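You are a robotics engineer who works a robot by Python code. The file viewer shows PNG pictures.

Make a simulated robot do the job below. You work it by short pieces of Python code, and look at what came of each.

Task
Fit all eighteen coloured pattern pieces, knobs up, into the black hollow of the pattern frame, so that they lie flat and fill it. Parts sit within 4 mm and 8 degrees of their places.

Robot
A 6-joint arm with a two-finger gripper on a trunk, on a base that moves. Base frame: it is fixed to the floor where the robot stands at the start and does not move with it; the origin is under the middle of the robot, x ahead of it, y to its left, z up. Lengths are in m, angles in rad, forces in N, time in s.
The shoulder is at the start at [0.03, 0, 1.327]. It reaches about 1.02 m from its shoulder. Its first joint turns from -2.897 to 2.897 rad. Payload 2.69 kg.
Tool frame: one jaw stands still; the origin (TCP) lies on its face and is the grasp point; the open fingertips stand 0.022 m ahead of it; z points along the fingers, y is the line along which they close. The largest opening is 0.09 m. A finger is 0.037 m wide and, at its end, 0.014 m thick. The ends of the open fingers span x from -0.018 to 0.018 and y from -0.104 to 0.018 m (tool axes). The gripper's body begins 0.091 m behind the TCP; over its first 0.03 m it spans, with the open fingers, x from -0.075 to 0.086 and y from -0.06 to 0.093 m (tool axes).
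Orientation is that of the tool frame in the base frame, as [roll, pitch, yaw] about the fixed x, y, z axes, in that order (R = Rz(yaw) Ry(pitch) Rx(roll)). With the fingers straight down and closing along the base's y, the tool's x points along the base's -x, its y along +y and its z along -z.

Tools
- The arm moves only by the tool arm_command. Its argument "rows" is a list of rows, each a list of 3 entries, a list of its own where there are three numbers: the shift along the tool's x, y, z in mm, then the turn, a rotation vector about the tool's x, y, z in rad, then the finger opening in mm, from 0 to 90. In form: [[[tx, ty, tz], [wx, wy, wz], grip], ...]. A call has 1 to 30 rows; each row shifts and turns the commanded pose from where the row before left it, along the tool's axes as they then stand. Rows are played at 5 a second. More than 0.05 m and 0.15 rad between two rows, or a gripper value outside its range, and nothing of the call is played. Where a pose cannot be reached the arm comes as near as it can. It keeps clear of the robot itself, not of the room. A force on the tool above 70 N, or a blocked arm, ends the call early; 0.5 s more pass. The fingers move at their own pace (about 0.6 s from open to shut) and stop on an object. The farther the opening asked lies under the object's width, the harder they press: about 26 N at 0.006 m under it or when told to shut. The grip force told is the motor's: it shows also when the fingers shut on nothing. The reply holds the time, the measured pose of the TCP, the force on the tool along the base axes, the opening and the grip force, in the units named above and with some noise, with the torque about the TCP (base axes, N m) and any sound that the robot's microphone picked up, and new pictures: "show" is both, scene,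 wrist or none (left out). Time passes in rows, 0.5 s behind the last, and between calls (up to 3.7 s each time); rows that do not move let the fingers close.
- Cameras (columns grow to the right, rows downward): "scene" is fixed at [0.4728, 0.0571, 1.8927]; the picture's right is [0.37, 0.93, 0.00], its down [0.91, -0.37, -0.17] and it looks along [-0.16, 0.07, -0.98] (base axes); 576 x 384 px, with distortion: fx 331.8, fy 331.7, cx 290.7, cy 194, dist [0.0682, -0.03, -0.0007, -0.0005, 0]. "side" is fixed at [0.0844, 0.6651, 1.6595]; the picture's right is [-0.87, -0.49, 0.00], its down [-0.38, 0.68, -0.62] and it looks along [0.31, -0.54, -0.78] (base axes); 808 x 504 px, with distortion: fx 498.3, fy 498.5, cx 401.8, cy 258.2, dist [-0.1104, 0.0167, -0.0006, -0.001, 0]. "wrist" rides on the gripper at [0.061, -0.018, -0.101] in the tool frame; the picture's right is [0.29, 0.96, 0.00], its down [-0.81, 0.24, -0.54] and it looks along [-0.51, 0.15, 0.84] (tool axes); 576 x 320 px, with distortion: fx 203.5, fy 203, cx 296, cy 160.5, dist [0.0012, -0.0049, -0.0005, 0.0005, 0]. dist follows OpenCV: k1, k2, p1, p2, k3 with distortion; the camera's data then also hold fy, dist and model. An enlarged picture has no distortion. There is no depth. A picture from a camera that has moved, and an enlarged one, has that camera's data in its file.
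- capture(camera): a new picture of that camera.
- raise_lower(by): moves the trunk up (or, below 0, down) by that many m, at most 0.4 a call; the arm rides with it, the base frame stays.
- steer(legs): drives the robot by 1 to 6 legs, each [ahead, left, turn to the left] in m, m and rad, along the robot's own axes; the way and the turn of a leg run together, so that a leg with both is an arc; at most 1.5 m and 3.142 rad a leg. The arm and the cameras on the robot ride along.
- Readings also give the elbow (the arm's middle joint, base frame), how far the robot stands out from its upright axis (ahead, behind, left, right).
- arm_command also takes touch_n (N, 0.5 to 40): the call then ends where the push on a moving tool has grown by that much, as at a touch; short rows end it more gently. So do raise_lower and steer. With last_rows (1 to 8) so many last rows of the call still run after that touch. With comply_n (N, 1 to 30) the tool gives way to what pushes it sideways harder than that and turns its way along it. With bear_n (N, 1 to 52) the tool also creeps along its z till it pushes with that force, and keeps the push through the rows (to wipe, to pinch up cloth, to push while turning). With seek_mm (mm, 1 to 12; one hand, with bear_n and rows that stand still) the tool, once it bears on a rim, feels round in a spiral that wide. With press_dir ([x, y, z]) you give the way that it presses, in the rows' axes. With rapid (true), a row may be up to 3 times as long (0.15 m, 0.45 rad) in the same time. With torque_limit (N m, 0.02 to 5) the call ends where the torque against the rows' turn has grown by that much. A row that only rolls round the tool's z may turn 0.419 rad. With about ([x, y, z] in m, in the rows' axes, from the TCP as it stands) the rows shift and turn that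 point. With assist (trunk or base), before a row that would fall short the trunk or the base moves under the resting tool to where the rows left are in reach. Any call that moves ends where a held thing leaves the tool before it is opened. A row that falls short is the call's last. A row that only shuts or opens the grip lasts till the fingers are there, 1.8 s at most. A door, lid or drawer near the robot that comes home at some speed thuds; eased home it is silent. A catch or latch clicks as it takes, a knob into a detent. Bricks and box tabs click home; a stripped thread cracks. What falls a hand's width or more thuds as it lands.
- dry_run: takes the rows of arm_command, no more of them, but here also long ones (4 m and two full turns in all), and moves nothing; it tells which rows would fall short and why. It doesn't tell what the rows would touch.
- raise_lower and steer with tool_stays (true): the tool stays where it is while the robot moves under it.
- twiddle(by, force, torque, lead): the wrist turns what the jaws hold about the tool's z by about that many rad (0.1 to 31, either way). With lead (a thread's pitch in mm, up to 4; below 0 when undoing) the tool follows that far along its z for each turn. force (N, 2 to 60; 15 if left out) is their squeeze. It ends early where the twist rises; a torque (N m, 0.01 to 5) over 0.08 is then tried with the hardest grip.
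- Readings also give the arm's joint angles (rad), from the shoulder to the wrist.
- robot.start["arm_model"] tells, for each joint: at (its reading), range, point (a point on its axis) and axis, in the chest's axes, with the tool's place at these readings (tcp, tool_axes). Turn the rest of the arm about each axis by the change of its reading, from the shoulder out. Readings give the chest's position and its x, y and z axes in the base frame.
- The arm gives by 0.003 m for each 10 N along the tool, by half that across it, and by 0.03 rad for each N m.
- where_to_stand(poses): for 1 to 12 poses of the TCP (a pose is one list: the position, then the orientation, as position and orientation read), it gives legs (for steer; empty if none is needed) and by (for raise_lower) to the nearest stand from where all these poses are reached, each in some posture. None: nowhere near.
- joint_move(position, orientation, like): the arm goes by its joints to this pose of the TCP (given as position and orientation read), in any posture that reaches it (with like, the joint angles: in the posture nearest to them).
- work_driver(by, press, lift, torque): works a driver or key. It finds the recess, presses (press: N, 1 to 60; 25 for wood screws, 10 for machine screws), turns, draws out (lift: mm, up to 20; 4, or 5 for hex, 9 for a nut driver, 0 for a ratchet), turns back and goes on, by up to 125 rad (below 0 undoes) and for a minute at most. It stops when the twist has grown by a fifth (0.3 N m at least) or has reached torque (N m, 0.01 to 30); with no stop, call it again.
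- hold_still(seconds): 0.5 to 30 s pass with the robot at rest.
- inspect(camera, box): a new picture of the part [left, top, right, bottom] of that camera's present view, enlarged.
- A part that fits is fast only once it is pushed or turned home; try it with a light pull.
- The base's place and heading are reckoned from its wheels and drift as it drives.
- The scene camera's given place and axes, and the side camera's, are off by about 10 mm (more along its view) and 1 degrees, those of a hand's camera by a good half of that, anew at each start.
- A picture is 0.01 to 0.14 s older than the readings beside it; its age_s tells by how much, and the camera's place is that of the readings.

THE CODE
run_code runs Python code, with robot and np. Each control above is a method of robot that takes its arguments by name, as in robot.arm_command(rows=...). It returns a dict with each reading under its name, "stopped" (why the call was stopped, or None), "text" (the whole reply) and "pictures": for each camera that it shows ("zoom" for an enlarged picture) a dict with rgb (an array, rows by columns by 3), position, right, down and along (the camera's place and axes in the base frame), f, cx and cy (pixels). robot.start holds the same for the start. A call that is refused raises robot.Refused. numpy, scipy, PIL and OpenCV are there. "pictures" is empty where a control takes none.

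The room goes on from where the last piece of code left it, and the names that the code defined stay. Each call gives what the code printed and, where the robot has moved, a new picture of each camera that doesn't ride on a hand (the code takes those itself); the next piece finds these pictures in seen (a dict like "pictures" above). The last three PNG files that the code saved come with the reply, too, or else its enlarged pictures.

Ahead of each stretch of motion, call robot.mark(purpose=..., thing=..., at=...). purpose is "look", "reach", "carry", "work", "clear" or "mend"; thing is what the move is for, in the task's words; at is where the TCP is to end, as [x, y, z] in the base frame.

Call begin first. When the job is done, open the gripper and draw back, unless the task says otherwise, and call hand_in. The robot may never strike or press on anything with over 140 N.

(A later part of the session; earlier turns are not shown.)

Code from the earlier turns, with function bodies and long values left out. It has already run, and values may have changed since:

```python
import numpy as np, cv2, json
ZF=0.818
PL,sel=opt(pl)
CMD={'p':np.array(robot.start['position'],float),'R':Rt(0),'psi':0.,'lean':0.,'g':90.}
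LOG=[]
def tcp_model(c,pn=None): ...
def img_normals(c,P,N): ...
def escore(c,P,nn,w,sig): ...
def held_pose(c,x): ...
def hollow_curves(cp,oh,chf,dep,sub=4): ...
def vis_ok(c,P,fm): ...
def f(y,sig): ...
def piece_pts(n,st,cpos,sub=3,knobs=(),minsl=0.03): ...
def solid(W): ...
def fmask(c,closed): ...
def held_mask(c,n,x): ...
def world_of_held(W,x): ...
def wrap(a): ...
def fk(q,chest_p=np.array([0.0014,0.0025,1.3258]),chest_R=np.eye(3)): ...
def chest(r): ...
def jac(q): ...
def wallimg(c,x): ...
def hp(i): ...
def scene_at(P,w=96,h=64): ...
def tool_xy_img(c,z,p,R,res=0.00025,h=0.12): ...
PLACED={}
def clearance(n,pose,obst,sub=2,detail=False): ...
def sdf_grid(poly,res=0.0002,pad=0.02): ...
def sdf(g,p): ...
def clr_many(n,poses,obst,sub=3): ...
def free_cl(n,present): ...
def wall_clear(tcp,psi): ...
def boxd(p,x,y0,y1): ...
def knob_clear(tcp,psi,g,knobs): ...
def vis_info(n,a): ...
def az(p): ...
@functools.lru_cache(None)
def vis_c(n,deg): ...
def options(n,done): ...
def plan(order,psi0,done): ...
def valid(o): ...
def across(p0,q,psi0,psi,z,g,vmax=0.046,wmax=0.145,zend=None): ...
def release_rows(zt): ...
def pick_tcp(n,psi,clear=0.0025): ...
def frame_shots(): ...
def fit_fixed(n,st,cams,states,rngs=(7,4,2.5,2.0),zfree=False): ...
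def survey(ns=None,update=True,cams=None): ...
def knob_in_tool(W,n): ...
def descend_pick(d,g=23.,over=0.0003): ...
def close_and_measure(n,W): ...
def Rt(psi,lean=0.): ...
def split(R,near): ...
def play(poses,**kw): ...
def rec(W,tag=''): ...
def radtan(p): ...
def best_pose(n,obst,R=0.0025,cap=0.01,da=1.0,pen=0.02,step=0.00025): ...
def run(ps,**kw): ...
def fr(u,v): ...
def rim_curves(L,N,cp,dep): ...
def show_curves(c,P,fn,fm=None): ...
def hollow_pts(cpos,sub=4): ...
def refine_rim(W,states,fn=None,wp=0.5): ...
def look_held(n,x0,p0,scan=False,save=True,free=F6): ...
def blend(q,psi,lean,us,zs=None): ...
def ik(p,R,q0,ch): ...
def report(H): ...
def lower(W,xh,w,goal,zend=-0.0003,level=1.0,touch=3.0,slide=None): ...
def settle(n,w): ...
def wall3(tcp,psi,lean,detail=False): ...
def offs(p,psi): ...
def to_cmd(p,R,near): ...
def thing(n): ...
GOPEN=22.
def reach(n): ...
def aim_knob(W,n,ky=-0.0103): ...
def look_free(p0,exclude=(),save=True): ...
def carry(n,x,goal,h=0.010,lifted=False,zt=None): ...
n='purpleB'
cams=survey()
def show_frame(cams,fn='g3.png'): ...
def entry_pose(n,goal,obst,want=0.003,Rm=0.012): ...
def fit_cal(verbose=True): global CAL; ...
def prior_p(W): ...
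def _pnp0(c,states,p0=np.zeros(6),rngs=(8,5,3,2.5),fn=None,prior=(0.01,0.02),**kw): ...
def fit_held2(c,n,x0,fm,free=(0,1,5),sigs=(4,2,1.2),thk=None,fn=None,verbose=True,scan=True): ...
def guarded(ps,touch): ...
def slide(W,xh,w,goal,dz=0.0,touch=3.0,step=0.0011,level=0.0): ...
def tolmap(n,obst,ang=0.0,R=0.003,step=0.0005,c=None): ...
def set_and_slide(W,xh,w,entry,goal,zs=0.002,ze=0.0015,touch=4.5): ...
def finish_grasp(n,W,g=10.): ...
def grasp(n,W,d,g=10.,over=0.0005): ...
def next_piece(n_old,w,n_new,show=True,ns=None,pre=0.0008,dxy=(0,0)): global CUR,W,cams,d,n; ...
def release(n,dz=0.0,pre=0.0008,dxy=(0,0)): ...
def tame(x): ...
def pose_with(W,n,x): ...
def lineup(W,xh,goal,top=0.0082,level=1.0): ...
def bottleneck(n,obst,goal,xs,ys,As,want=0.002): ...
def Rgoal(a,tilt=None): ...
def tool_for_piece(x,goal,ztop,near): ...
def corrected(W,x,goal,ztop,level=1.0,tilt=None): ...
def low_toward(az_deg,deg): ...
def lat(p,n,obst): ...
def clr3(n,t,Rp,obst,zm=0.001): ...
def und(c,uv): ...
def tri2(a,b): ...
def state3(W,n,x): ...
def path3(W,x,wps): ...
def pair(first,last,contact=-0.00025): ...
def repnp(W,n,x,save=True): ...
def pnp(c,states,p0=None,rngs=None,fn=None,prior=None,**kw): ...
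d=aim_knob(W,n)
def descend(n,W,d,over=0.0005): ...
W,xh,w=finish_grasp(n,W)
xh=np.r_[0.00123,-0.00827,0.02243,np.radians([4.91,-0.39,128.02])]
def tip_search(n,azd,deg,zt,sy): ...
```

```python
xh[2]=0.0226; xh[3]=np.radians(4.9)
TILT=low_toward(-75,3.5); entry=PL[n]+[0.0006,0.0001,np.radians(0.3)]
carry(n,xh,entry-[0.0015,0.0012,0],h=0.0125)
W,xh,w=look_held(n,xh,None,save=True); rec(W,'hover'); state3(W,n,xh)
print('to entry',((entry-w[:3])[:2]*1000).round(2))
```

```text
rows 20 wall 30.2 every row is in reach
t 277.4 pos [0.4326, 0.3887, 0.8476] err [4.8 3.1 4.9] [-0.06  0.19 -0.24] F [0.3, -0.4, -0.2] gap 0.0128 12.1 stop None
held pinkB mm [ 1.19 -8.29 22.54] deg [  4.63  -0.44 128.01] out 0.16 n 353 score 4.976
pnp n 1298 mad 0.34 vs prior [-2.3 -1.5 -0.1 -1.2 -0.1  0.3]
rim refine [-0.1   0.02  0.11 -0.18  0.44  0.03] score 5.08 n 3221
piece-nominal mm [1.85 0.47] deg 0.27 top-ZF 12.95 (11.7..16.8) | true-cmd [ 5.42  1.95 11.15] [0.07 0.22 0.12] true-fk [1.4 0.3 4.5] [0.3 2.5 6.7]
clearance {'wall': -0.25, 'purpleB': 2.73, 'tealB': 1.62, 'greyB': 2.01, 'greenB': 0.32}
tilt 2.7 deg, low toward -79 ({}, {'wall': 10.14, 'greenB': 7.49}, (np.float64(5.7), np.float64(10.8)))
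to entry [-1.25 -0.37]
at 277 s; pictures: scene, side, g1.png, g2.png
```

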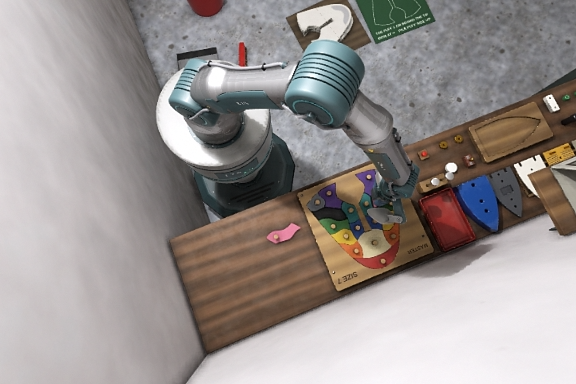

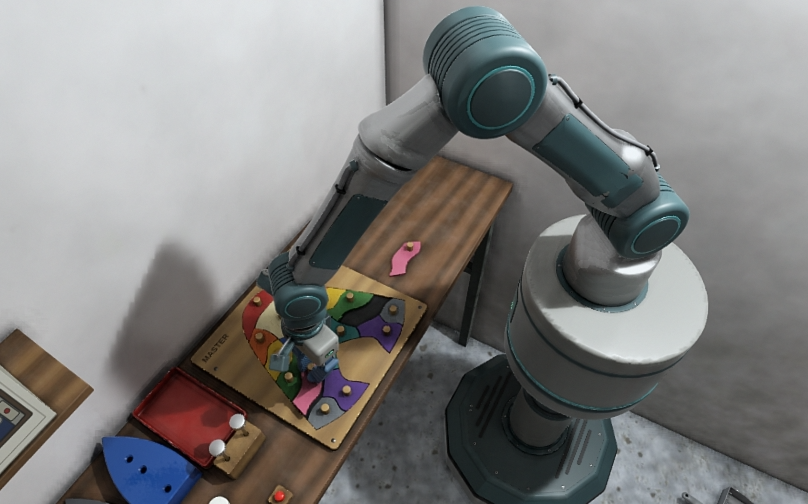

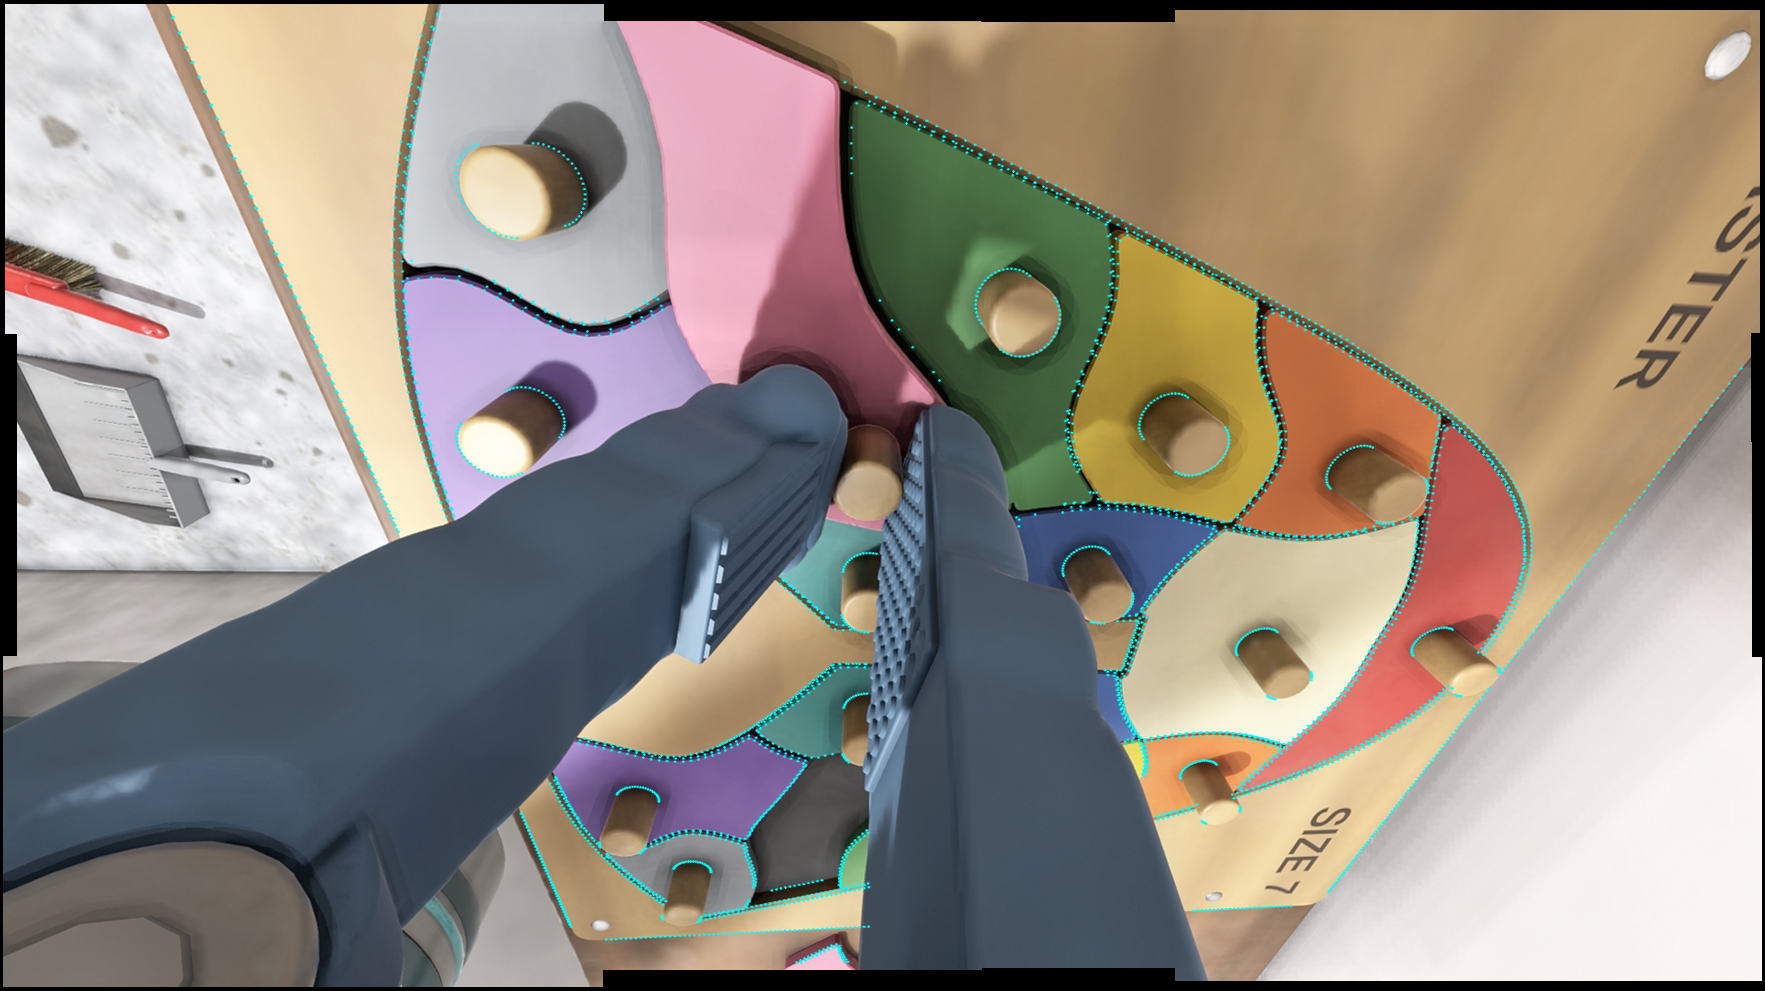

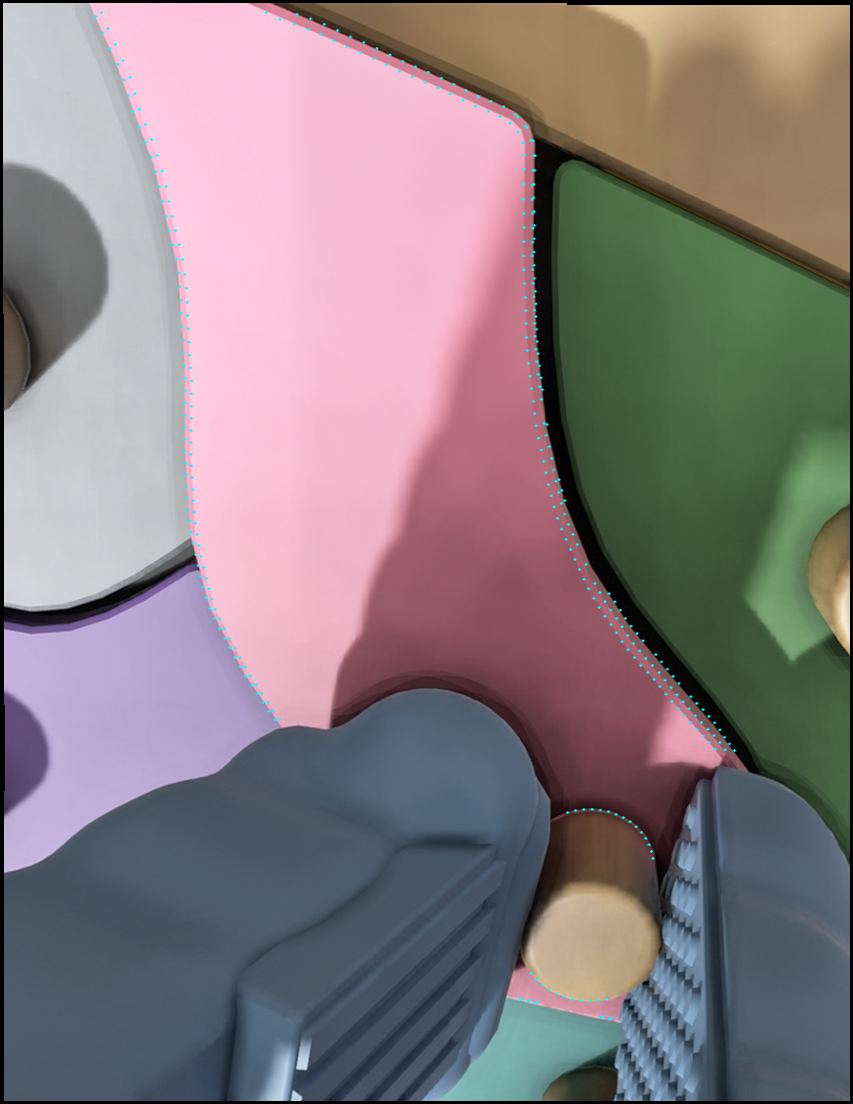

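```python
xk=xh.copy(); P0=PL[n]
e=entry+[0.0003,0.0002,0]
wps=[(e+[0.0003,0.0001,0],0.0112,TILT*0.92),(e,0.0088,TILT),(e,0.0066,TILT),(e,0.0050,TILT)]
r=guarded(path3(W,xk,wps),3.0)
W,xh,w=look_held(n,xk,W['pnp'],save=True); rec(W,'edge'); state3(W,n,xh); wk=pose_with(W,n,xk); state3(W,n,xk)
print(LOG[-1]['contact_force'])
```

```text
t 278.7 pos [0.432, 0.3869, 0.8378] err [4.9 1.8 3.1] [-0.2   0.   -0.42] F [0.4, -0.3, -0.5] gap 0.0128 12.6 stop None
held pinkB mm [ 1.2  -8.32 22.5 ] deg [  4.52  -0.51 128.  ] out 0.17 n 358 score 5.879
pnp n 1258 mad 0.34 vs prior [-2.8 -1.8 -0.6 -0.8  1.3 -0.9]
rim refine [-0.05 -0.04  0.05 -0.25  0.25 -0.22] score 5.05 n 3135
piece-nominal mm [ 1.13 -0.48] deg 0.24 top-ZF 3.76 (2.2..8.4) | true-cmd [5.65 1.22 9.89] [-0.08  0.15  0.09] true-fk [1.1 1.  4.7] [0.5 2.2 8.6]
clearance {'wall': 0.85, 'purpleB': 1.64, 'tealB': 0.66, 'greyB': 1.07, 'greenB': 1.29}
tilt 3.2 deg, low toward -77 ({'purpleB': 1.72, 'tealB': 0.83, 'greyB': 1.66, 'greenB': 1.31}, {}, (np.float64(-3.8), np.float64(2.4)))
with kept in-hand pose: off [ 1.17 -0.49] deg 0.25 top-ZF 3.72 (2.1..8.5) {'wall': 0.86, 'purpleB': 1.66, 'tealB': 0.65, 'greyB': 1.08, 'greenB': 1.25}
tilt 3.3 deg, low toward -76 ({'purpleB': 1.73, 'tealB': 0.82, 'greyB': 1.68, 'greenB': 1.28}, {}, (np.float64(-3.9), np.float64(2.5)))
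[0.4, -0.3, -0.5]
at 279 s; pictures: scene, side, g1.png, g2.png
```

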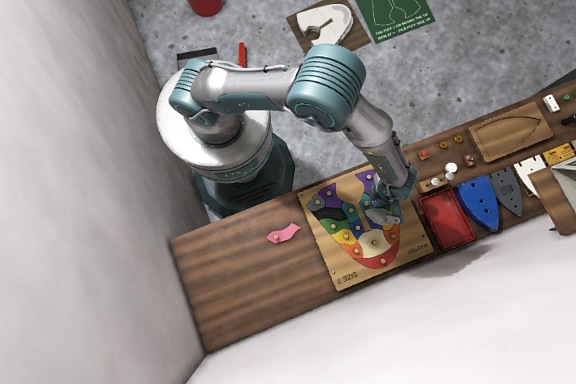

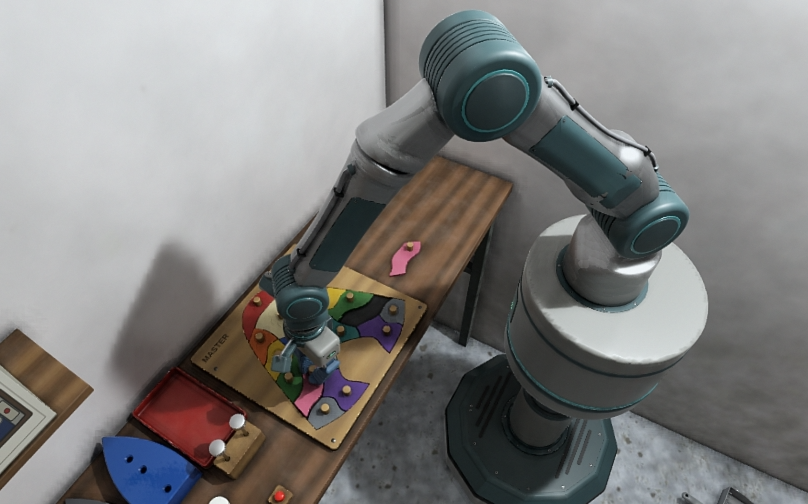

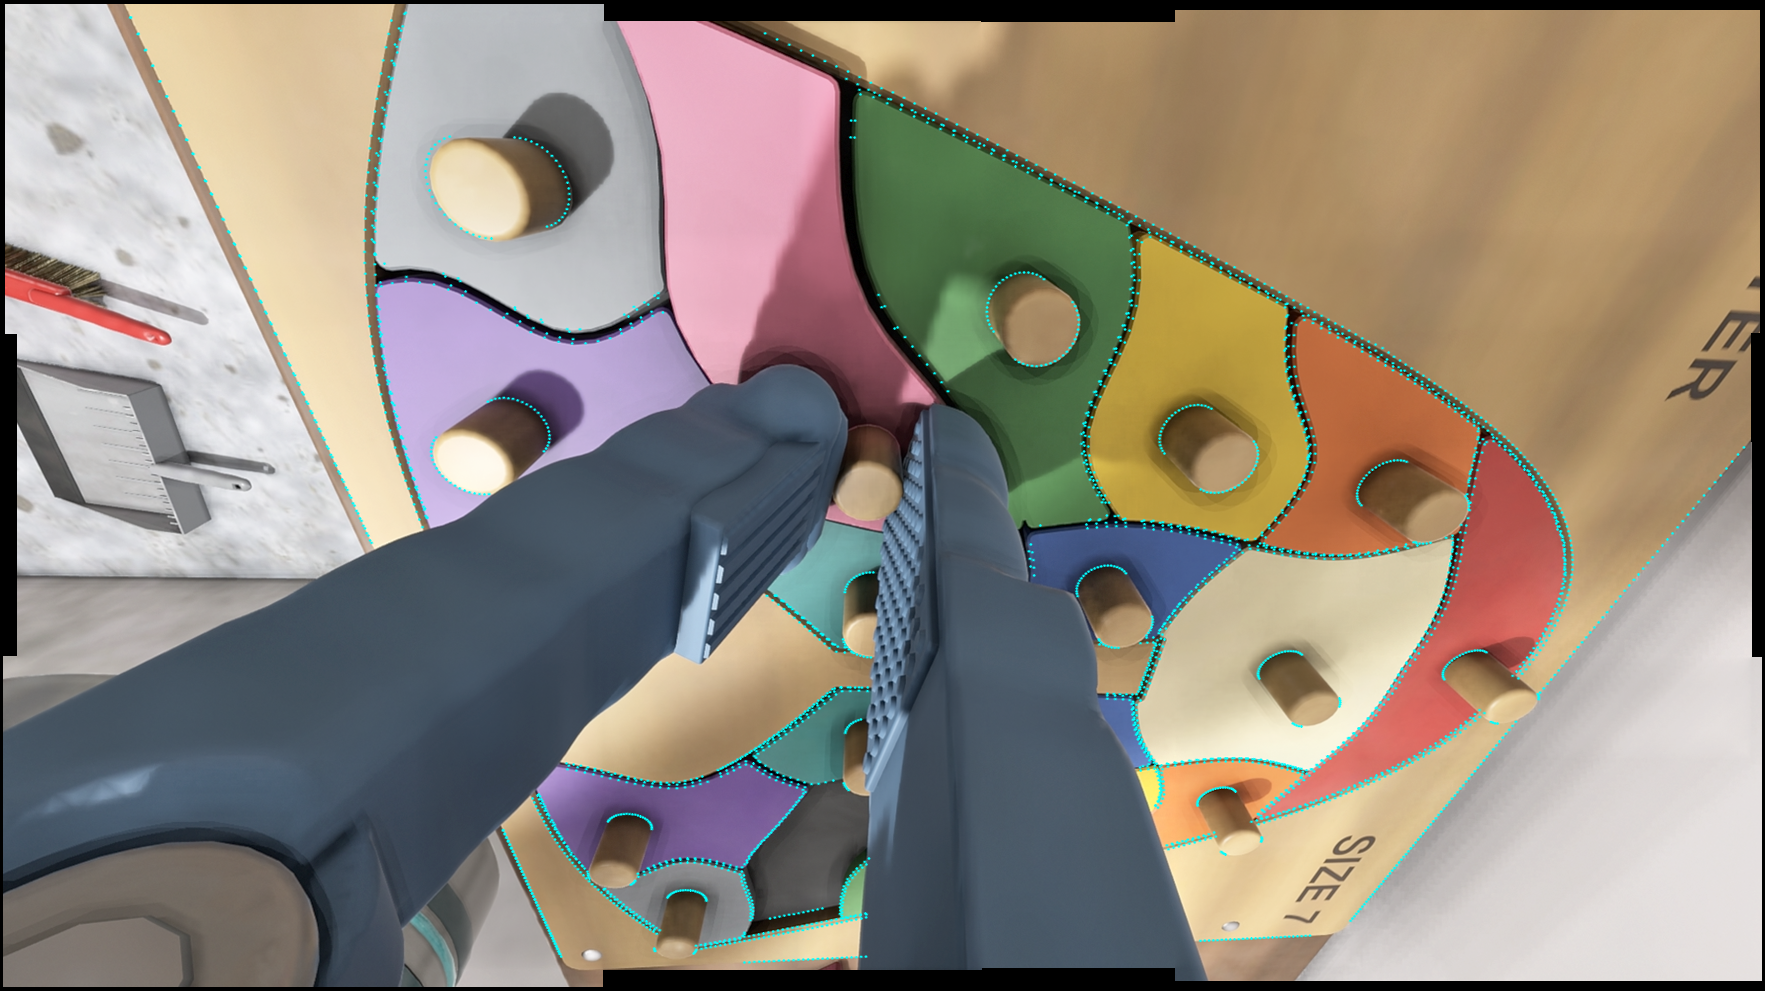

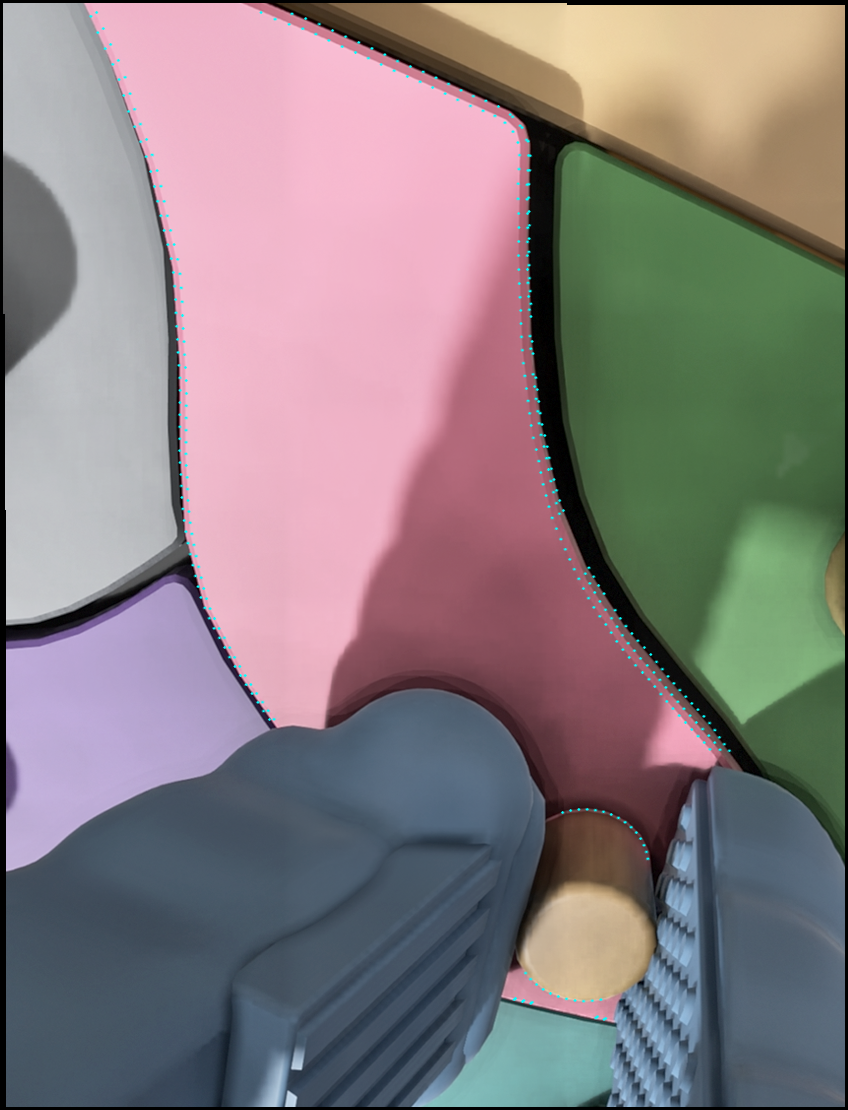

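```python
T0=low_toward(-76,3.3); g_=P0+[0.0012,-0.0006,np.radians(0.2)]
wps=[(g_,0.0031,T0*0.75),(g_,0.0023,T0*0.48),(g_,0.0015,T0*0.22),(g_+[0,0.0001,0],0.0008,T0*0)]
r=guarded(path3(W,xk,wps),3.5); TILT=np.zeros(3)
W,xh,w=look_held(n,xk,W['pnp'],save=True); rec(W,'down'); state3(W,n,xh); wk=pose_with(W,n,xk); state3(W,n,xk)
print(LOG[-1]['contact_force'])
```

```text
t 280.0 pos [0.4338, 0.3871, 0.837] err [7.  0.7 5. ] [-0.    0.15 -0.4 ] F [-0.3, -0.1, -0.3] gap 0.0128 12.6 stop None
held pinkB mm [ 0.92 -8.32 23.07] deg [  3.84  -1.49 128.56] out 0.25 n 276 score 5.356
pnp n 1117 mad 0.35 vs prior [-2.3 -1.3 -0.3 -1.   0.8 -0.2]
rim refine [-0.07 -0.09 -0.01 -0.34  0.17 -0.17] score 5.07 n 3169
piece-nominal mm [ 2.14 -1.21] deg 0.73 top-ZF 1.02 (-0.6..1.6) | true-cmd [ 6.7   0.7  10.62] [0.11 0.31 0.11] true-fk [1.5 0.4 4.9] [0.3 2.4 7.6]
clearance {'wall': 1.56, 'purpleB': 1.94, 'tealB': 0.08, 'greyB': 1.11, 'greenB': 0.09}
tilt 1.1 deg, low toward 111 ({'wall': 1.57, 'purpleB': 1.91, 'tealB': -0.03, 'greyB': 1.11, 'greenB': 0.04}, {'tealB': -4.52, 'greenB': -4.64}, (np.float64(-6.6), np.float64(-4.4)))
with kept in-hand pose: off [ 2.19 -0.94] deg 0.23 top-ZF 1.56 (1.4..1.9) {'wall': 0.99, 'purpleB': 2.29, 'tealB': 0.19, 'greyB': 1.92, 'greenB': 0.21}
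tilt 0.3 deg, low toward -51 ({'wall': 0.97, 'purpleB': 2.29, 'tealB': 0.19, 'greyB': 1.91, 'greenB': 0.21}, {'tealB': -4.57}, (np.float64(-4.6), np.float64(-4.1)))
[-0.3, -0.1, -0.3]
at 280 s; pictures: scene, side, g1.png, g2.png
```

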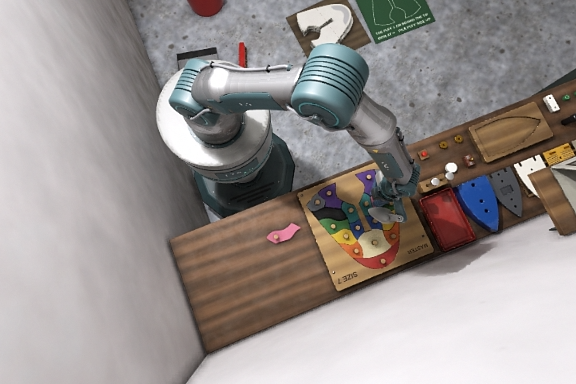

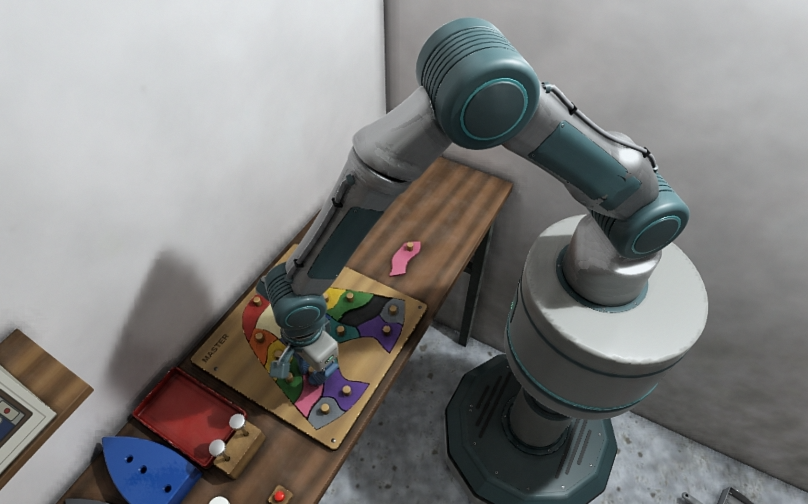

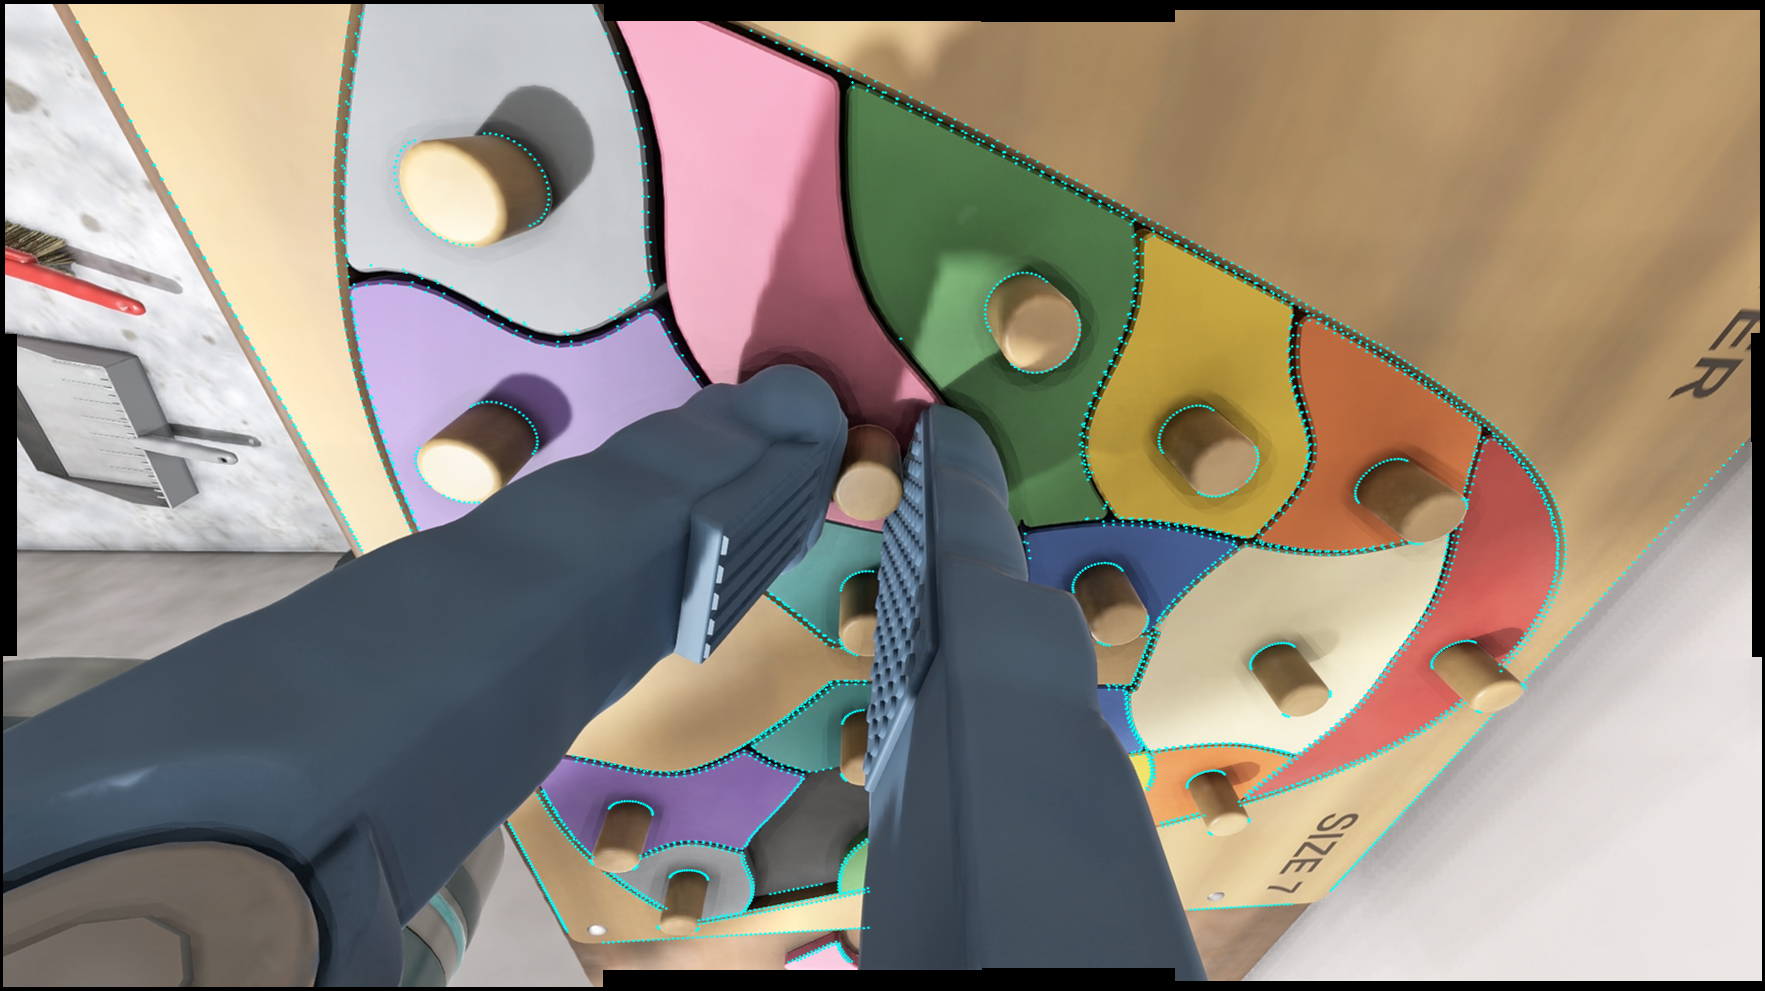

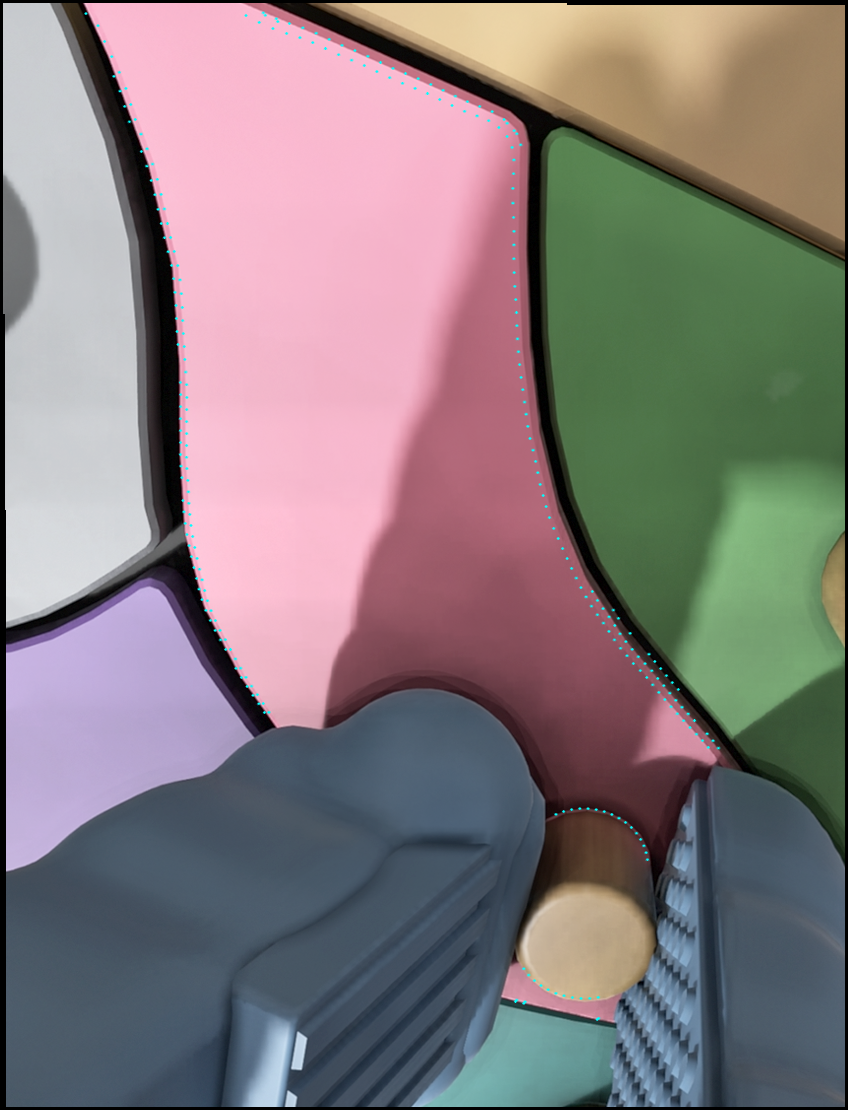

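```python
_pnp1=pnp
def pnp(c,states,p0=None,rngs=None,fn=None,prior=None,**kw):
    try: return _pnp1(c,states,fn=fn,**kw)
    except cv2.error: print('no landmarks: prior only'); c['pnp']=prior_p(c); return c['pnp']
next_piece('pinkB',wk,'pinkA',pre=0.0,dxy=(-0.0006,0.0003),show=False)
W=look_free(None,save=True); d=aim_knob(W,n); show_frame(cams)
tolmap('pinkA',PLACED); bp,c=best_pose('pinkA',PLACED); print((bp-PL['pinkA'])*[1000,1000,57.3],c,clearance('pinkA',bp,PLACED,detail=True))
tip_search(n,75,3.5,0.0045,-1)
```

```text
t 281.7 pos [0.4328, 0.387, 0.8616] err [5.5 2.  4.8] [-0.09  0.29 -0.4 ] F [-0.2, 0.8, -0.3] gap 0.02 0.1 stop None
rows 13 wall 141.1 every row is in reach
t 285.5 pos [0.4278, 0.0454, 0.8467] err [3.2 1.9 1.4] [ 0.09  0.24 -0.28] F [-0.1, 0.4, -0.5] gap 0.022 0.0 stop None
greyA    off [-0.63 -1.04] -0.16 moved [0.01 0.01] 0.05 z -0.25 [0.72, 0.95]
purpleA  off [-0.12 -0.17] -0.19 moved [-0.   -0.01] -0.01 z -0.13 [0.93, 0.76]
red      off [ 0.86 -0.29] -0.44 moved [0.01 0.01] 0.01 z -0.03 [0.3, 0.65]
purpleB  off [-0.71  0.12] 0.05 moved [-0.03 -0.  ] -0.01 z -0.33 [0.92, 0.92]
cream    off [ 0.61 -0.18] 0.3 moved [ 0. -0.] -0.0 z -0.50 [0.77, 0.99]
orangeA  off [ 0.82 -0.01] -0.32 moved [-0.   -0.01] 0.0 z -0.22 [0.38, 0.89]
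orangeB  off [ 1.9  -0.75] -0.51 moved [ 0.01 -0.02] -0.03 z -0.66 [0.55, 0.56]
blueB    off [1.07 0.42] 0.1 moved [ 0.01 -0.02] 0.03 z -0.44 [0.71, 0.7]
blueA    off [ 1.14 -0.37] 0.45 moved [-0. -0.] -0.03 z -0.27 [0.57, 0.67]
tealB    off [-0.09 -0.86] 0.45 moved [ 0.01 -0.04] 0.07 z -0.37 [0.67, 0.7]
yellowB  off [1.45 0.33] 0.05 moved [-0.01  0.  ] -0.01 z -0.58 [0.62, 1.0]
greyB    off [-0.6   1.15] 0.09 moved [-0.04  0.04] 0.15 z -0.67 [0.53, 0.86]
yellowA  off [1.85 0.04] 0.05 moved [0.   0.01] 0.0 z -0.76 [0.73, 0.9]
tealA    off [0.7  1.05] -0.01 moved [0.01 0.01] -0.0 z -0.45 [0.82, 0.92]
greenA   off [2.08 0.2 ] -0.16 moved [-0.02  0.02] 0.02 z -0.15 [0.63, 0.5]
greenB   off [2.04 0.12] 0.08 moved [-0.01 -0.02] -0.02 z -0.36 [0.59, 0.51]
pinkB    off [0.36 0.4 ] -0.31 moved [-1.23  1.04] -0.54 z -0.63 [0.84, 0.97]
pnp n 187 mad 0.31 vs prior [ 0.  -1.7 -0.7 -0.4  0.4  0.7]
true-cmd [ 4.66  1.68 10.18] [0.18 0.55 0.06] true-fk [2.23 2.17 5.42] [-1.   4.1  6.3]
to go [ -1.98  -1.53 -21.01] tilt [-2.66  0.15]
pnp n 187 mad 0.31 vs prior [ 0.  -1.7 -0.7 -0.3  0.3  0.7]
true-cmd [ 4.66  1.67 10.19] [0.17 0.55 0.06] true-fk [2.23 2.17 5.43] [-1.1  4.1  6.3]
to go [ -1.98  -1.52 -21.02] tilt [-2.65  0.15]
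   y: -3.0 -2.5 -2.0 -1.5 -1.0 -0.5  0.0  0.5  1.0  1.5  2.0  2.5  3.0
-3.0     .    .    .    .    .    .    .    .    .    .    .    .    .
-2.5     .    .    .    .    .    .    .    .    .    .    .    .    .
-2.0     .    .    .    .    .    .    .    .    .    .    .    .    .
-1.5     .    .    .    .    .    .    .    .    .    .    .    .    .
-1.0     .    .    .    . -0.2 -0.3    .    .    .    .    .    .    .
-0.5     .    .    .    . -0.3  0.1 -0.0 -0.3    .    .    .    .    .
 0.0     .    .    .    .    . -0.0  0.4  0.2 -0.1 -0.4    .    .    .
 0.5     .    .    .    .    . -0.2  0.3  0.6  0.2 -0.3    .    .    .
 1.0     .    .    .    .    . -0.3  0.1  0.6  0.4 -0.1    .    .    .
 1.5     .    .    .    .    .    .  0.0  0.5  0.5  0.0    .    .    .
 2.0     .    .    .    .    .    . -0.1  0.3  0.3  0.1 -0.4    .    .
 2.5     .    .    .    .    .    . -0.3 -0.1 -0.2 -0.2 -0.4    .    .
 3.0     .    .    .    .    .    .    .    .    .    .    .    .    .
[ 1.   0.5 -0.5] 0.0008282405 {'wall': 0.87, 'greyA': 0.99, 'purpleA': 0.83, 'tealA': 0.87, 'greenA': 1.27}
75 3.5 0.0045 (1.0, 0.5, 0, {'greyA': 2.18, 'purpleA': 1.12, 'tealA': 1.02, 'greenA': 1.31}, {}, (np.float64(-3.2), np.float64(3.6)))
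75 3.5 0.0045 (0.5, -0.5, 0, {'greyA': 1.48, 'purpleA': 1.13, 'tealA': 1.84, 'greenA': 0.99}, {'wall': 2.55}, (np.float64(-3.2), np.float64(3.6)))
75 3.5 0.0045 (1.0, -0.0, 0, {'greyA': 2.07, 'purpleA': 1.35, 'tealA': 1.51, 'greenA': 0.98}, {'wall': 2.6}, (np.float64(-3.2), np.float64(3.6)))
75 3.5 0.0045 (1.0, -0.0, -0.5, {'greyA': 1.72, 'purpleA': 1.15, 'tealA': 1.54, 'greenA': 0.98}, {'wall': 2.64}, (np.float64(-3.2), np.float64(3.6)))
at 285 s; pictures: scene, side, g1.png, g3.png
```

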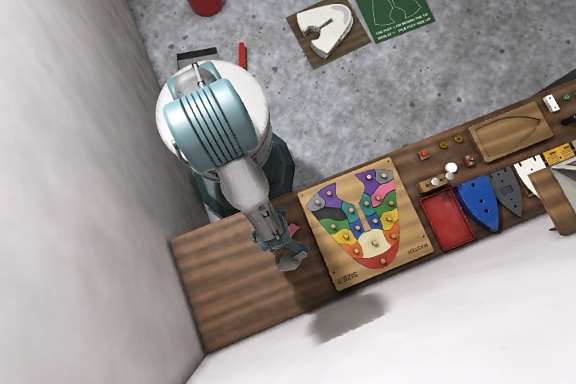

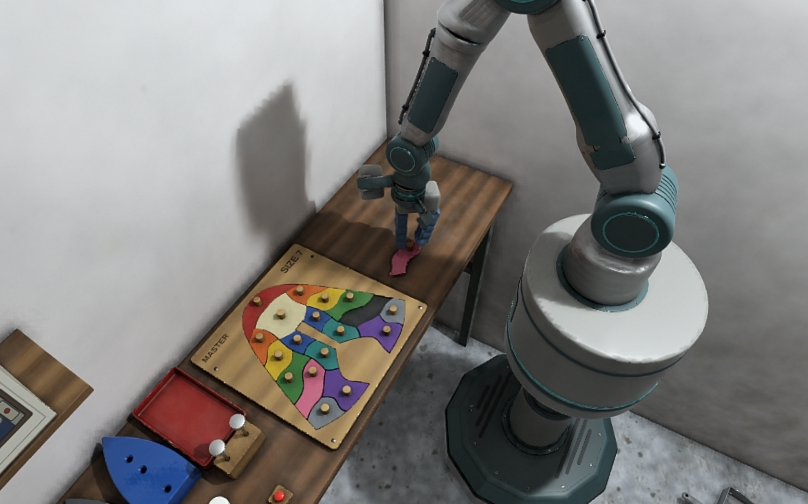

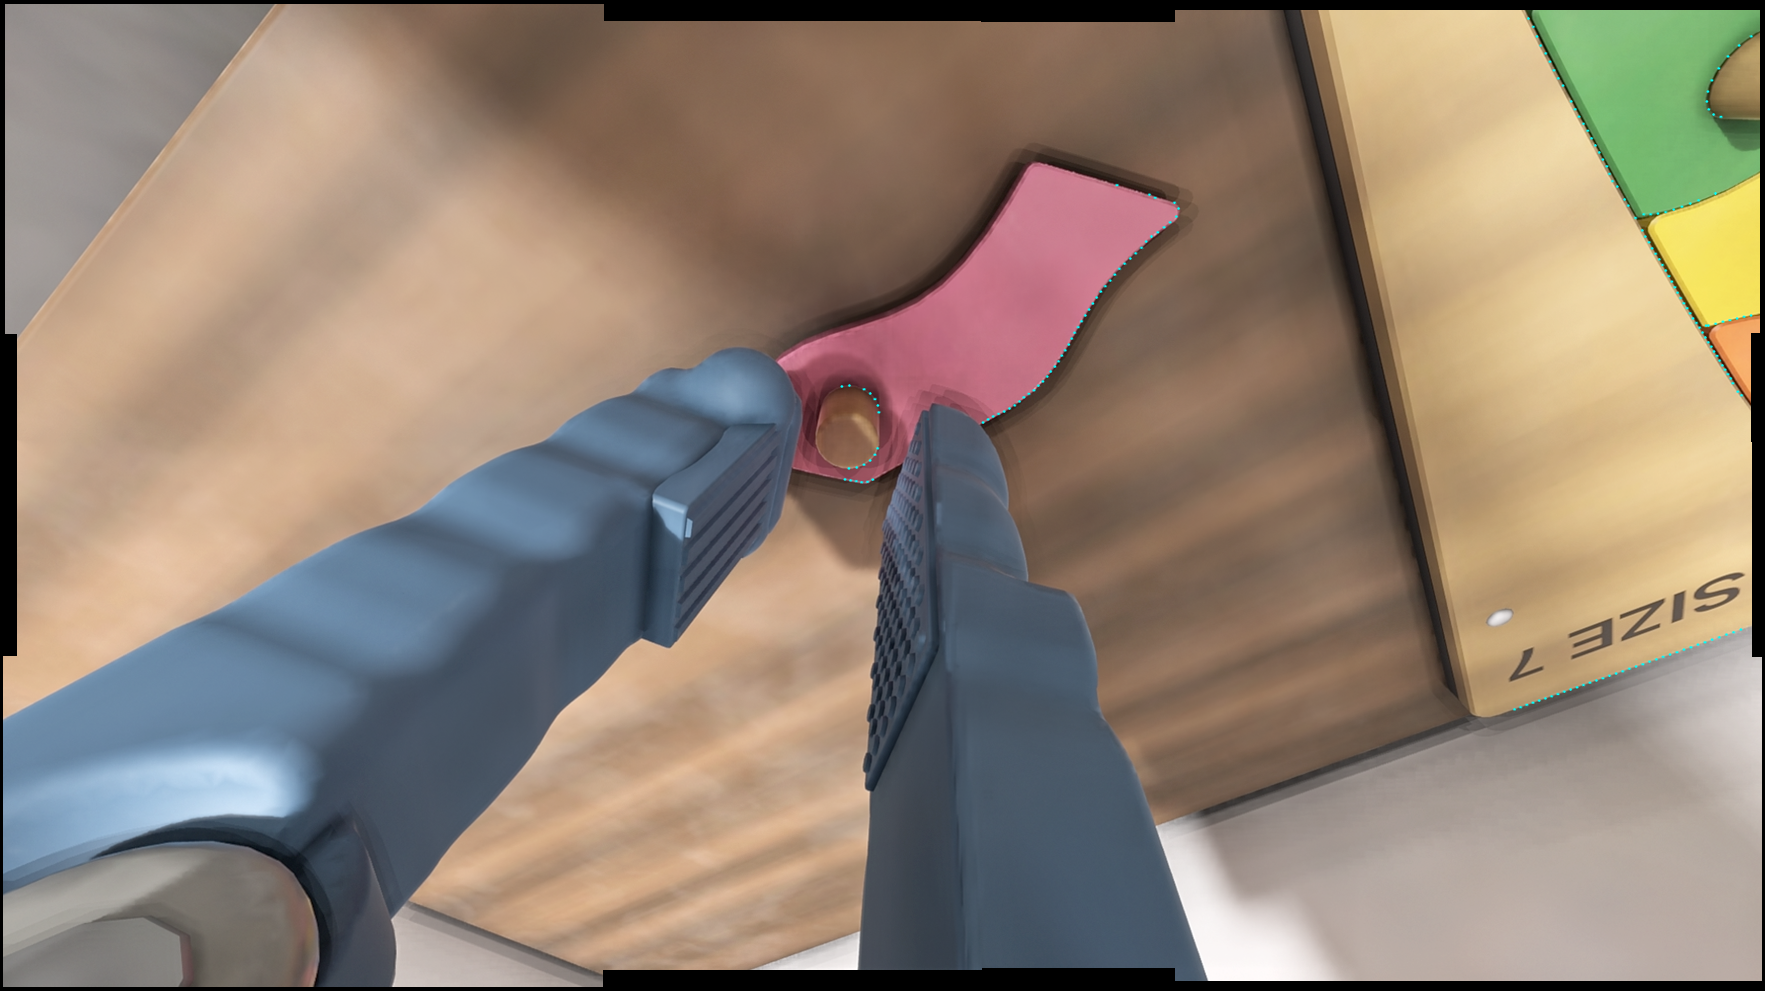

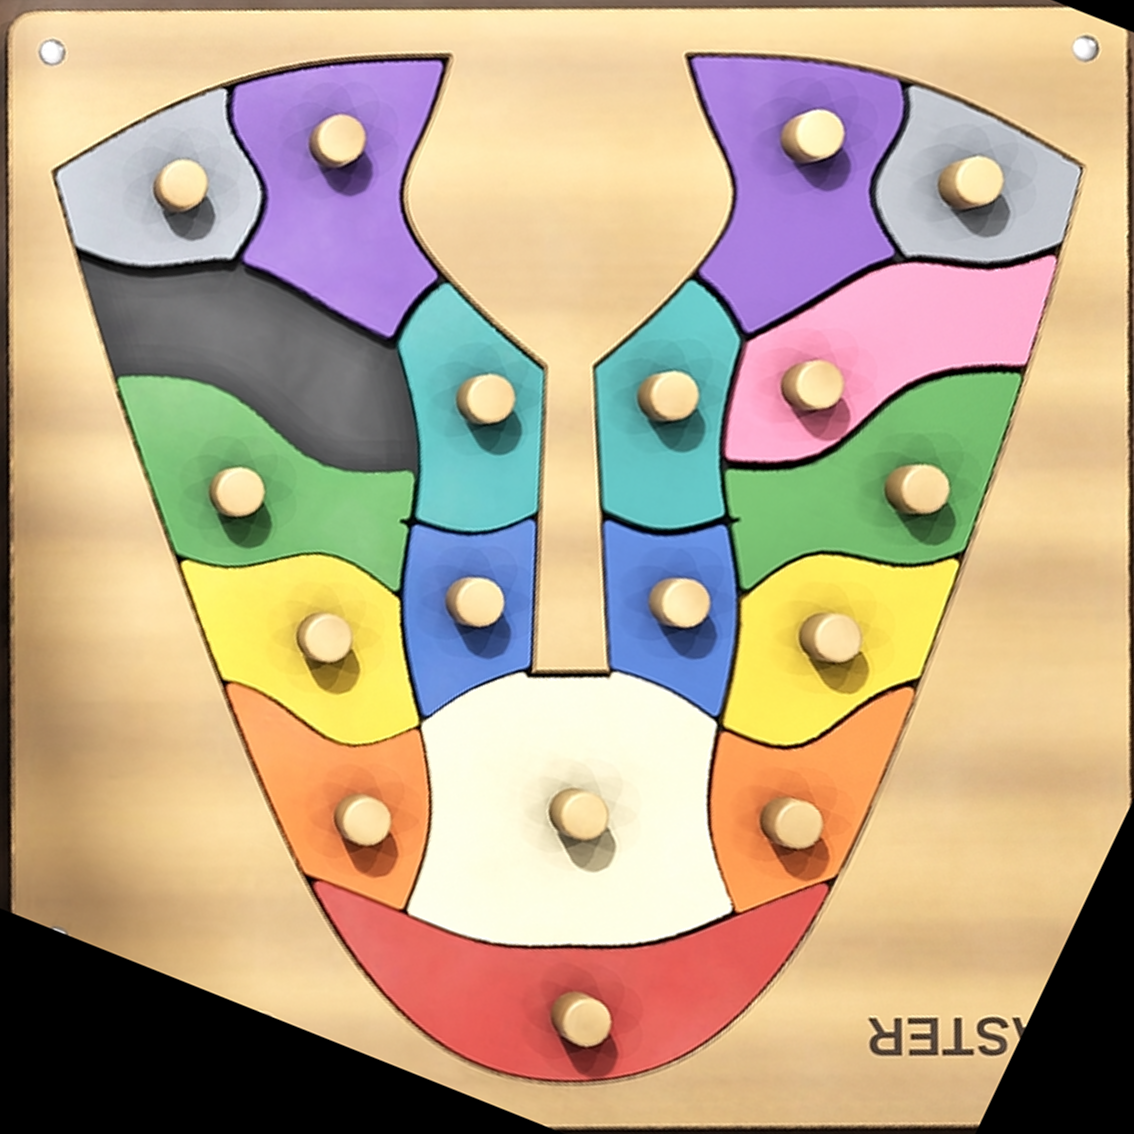

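```python
d[:2]*=0.85
W=descend(n,W,d,over=0.0003)
W,xh,w=finish_grasp(n,W)
print(LOG[-1]['finger_gap'],LOG[-1]['grip_force'])
```

```text
t 287.0 pos [0.4259, 0.0443, 0.8279] err [3.  2.1 4. ] [ 0.09  0.24 -0.28] F [0.6, 0.1, 1.1] gap 0.022 0.0 stop None
pnp n 103 mad 0.33 vs prior [-0.3 -2.3 -0.7 -0.3  0.4  0.4]
true-cmd [ 5.74  1.49 10.64] [0.18 0.48 0.09] true-fk [1.67 2.19 5.11] [-1.1  4.2  6.7]
to go [-1.41 -0.05 -0.15] tilt [-2.72  0.11]
to go [-1.41 -0.05 -0.15] tilt [-2.72  0.11]
t 287.8 pos [0.4258, 0.0435, 0.8285] err [2.9 1.3 4.6] [ 0.18  0.31 -0.28] F [-0.4, -2.1, 2.7] gap 0.0128 14.5 stop None
held pinkA mm [ 0.37 -7.74 22.49] deg [ 1.92 -0.38 51.96] out -0.04 n 445 score 4.709
pnp n 47 mad 0.08 vs prior [ 0.1 -1.6 -0.1  0.3  0.1 -0.4]
rim refine [  0.67  -4.39   0.8  -10.65   0.56   9.15] score 5.03 n 325
piece-nominal mm [  -4.03 -209.15] deg -152.86 top-ZF -8.62 (-9.1..-7.9) | true-cmd [4.21 3.35 8.33] [ 0.16 -0.1  -0.32] true-fk [1.1 4.  2.6] [-2.5 -6.5 -0.7]
on table: moved [1.78 3.85] 1.52 z -2.12
0.0128 14.5
at 288 s; pictures: scene, side, g1.png
```

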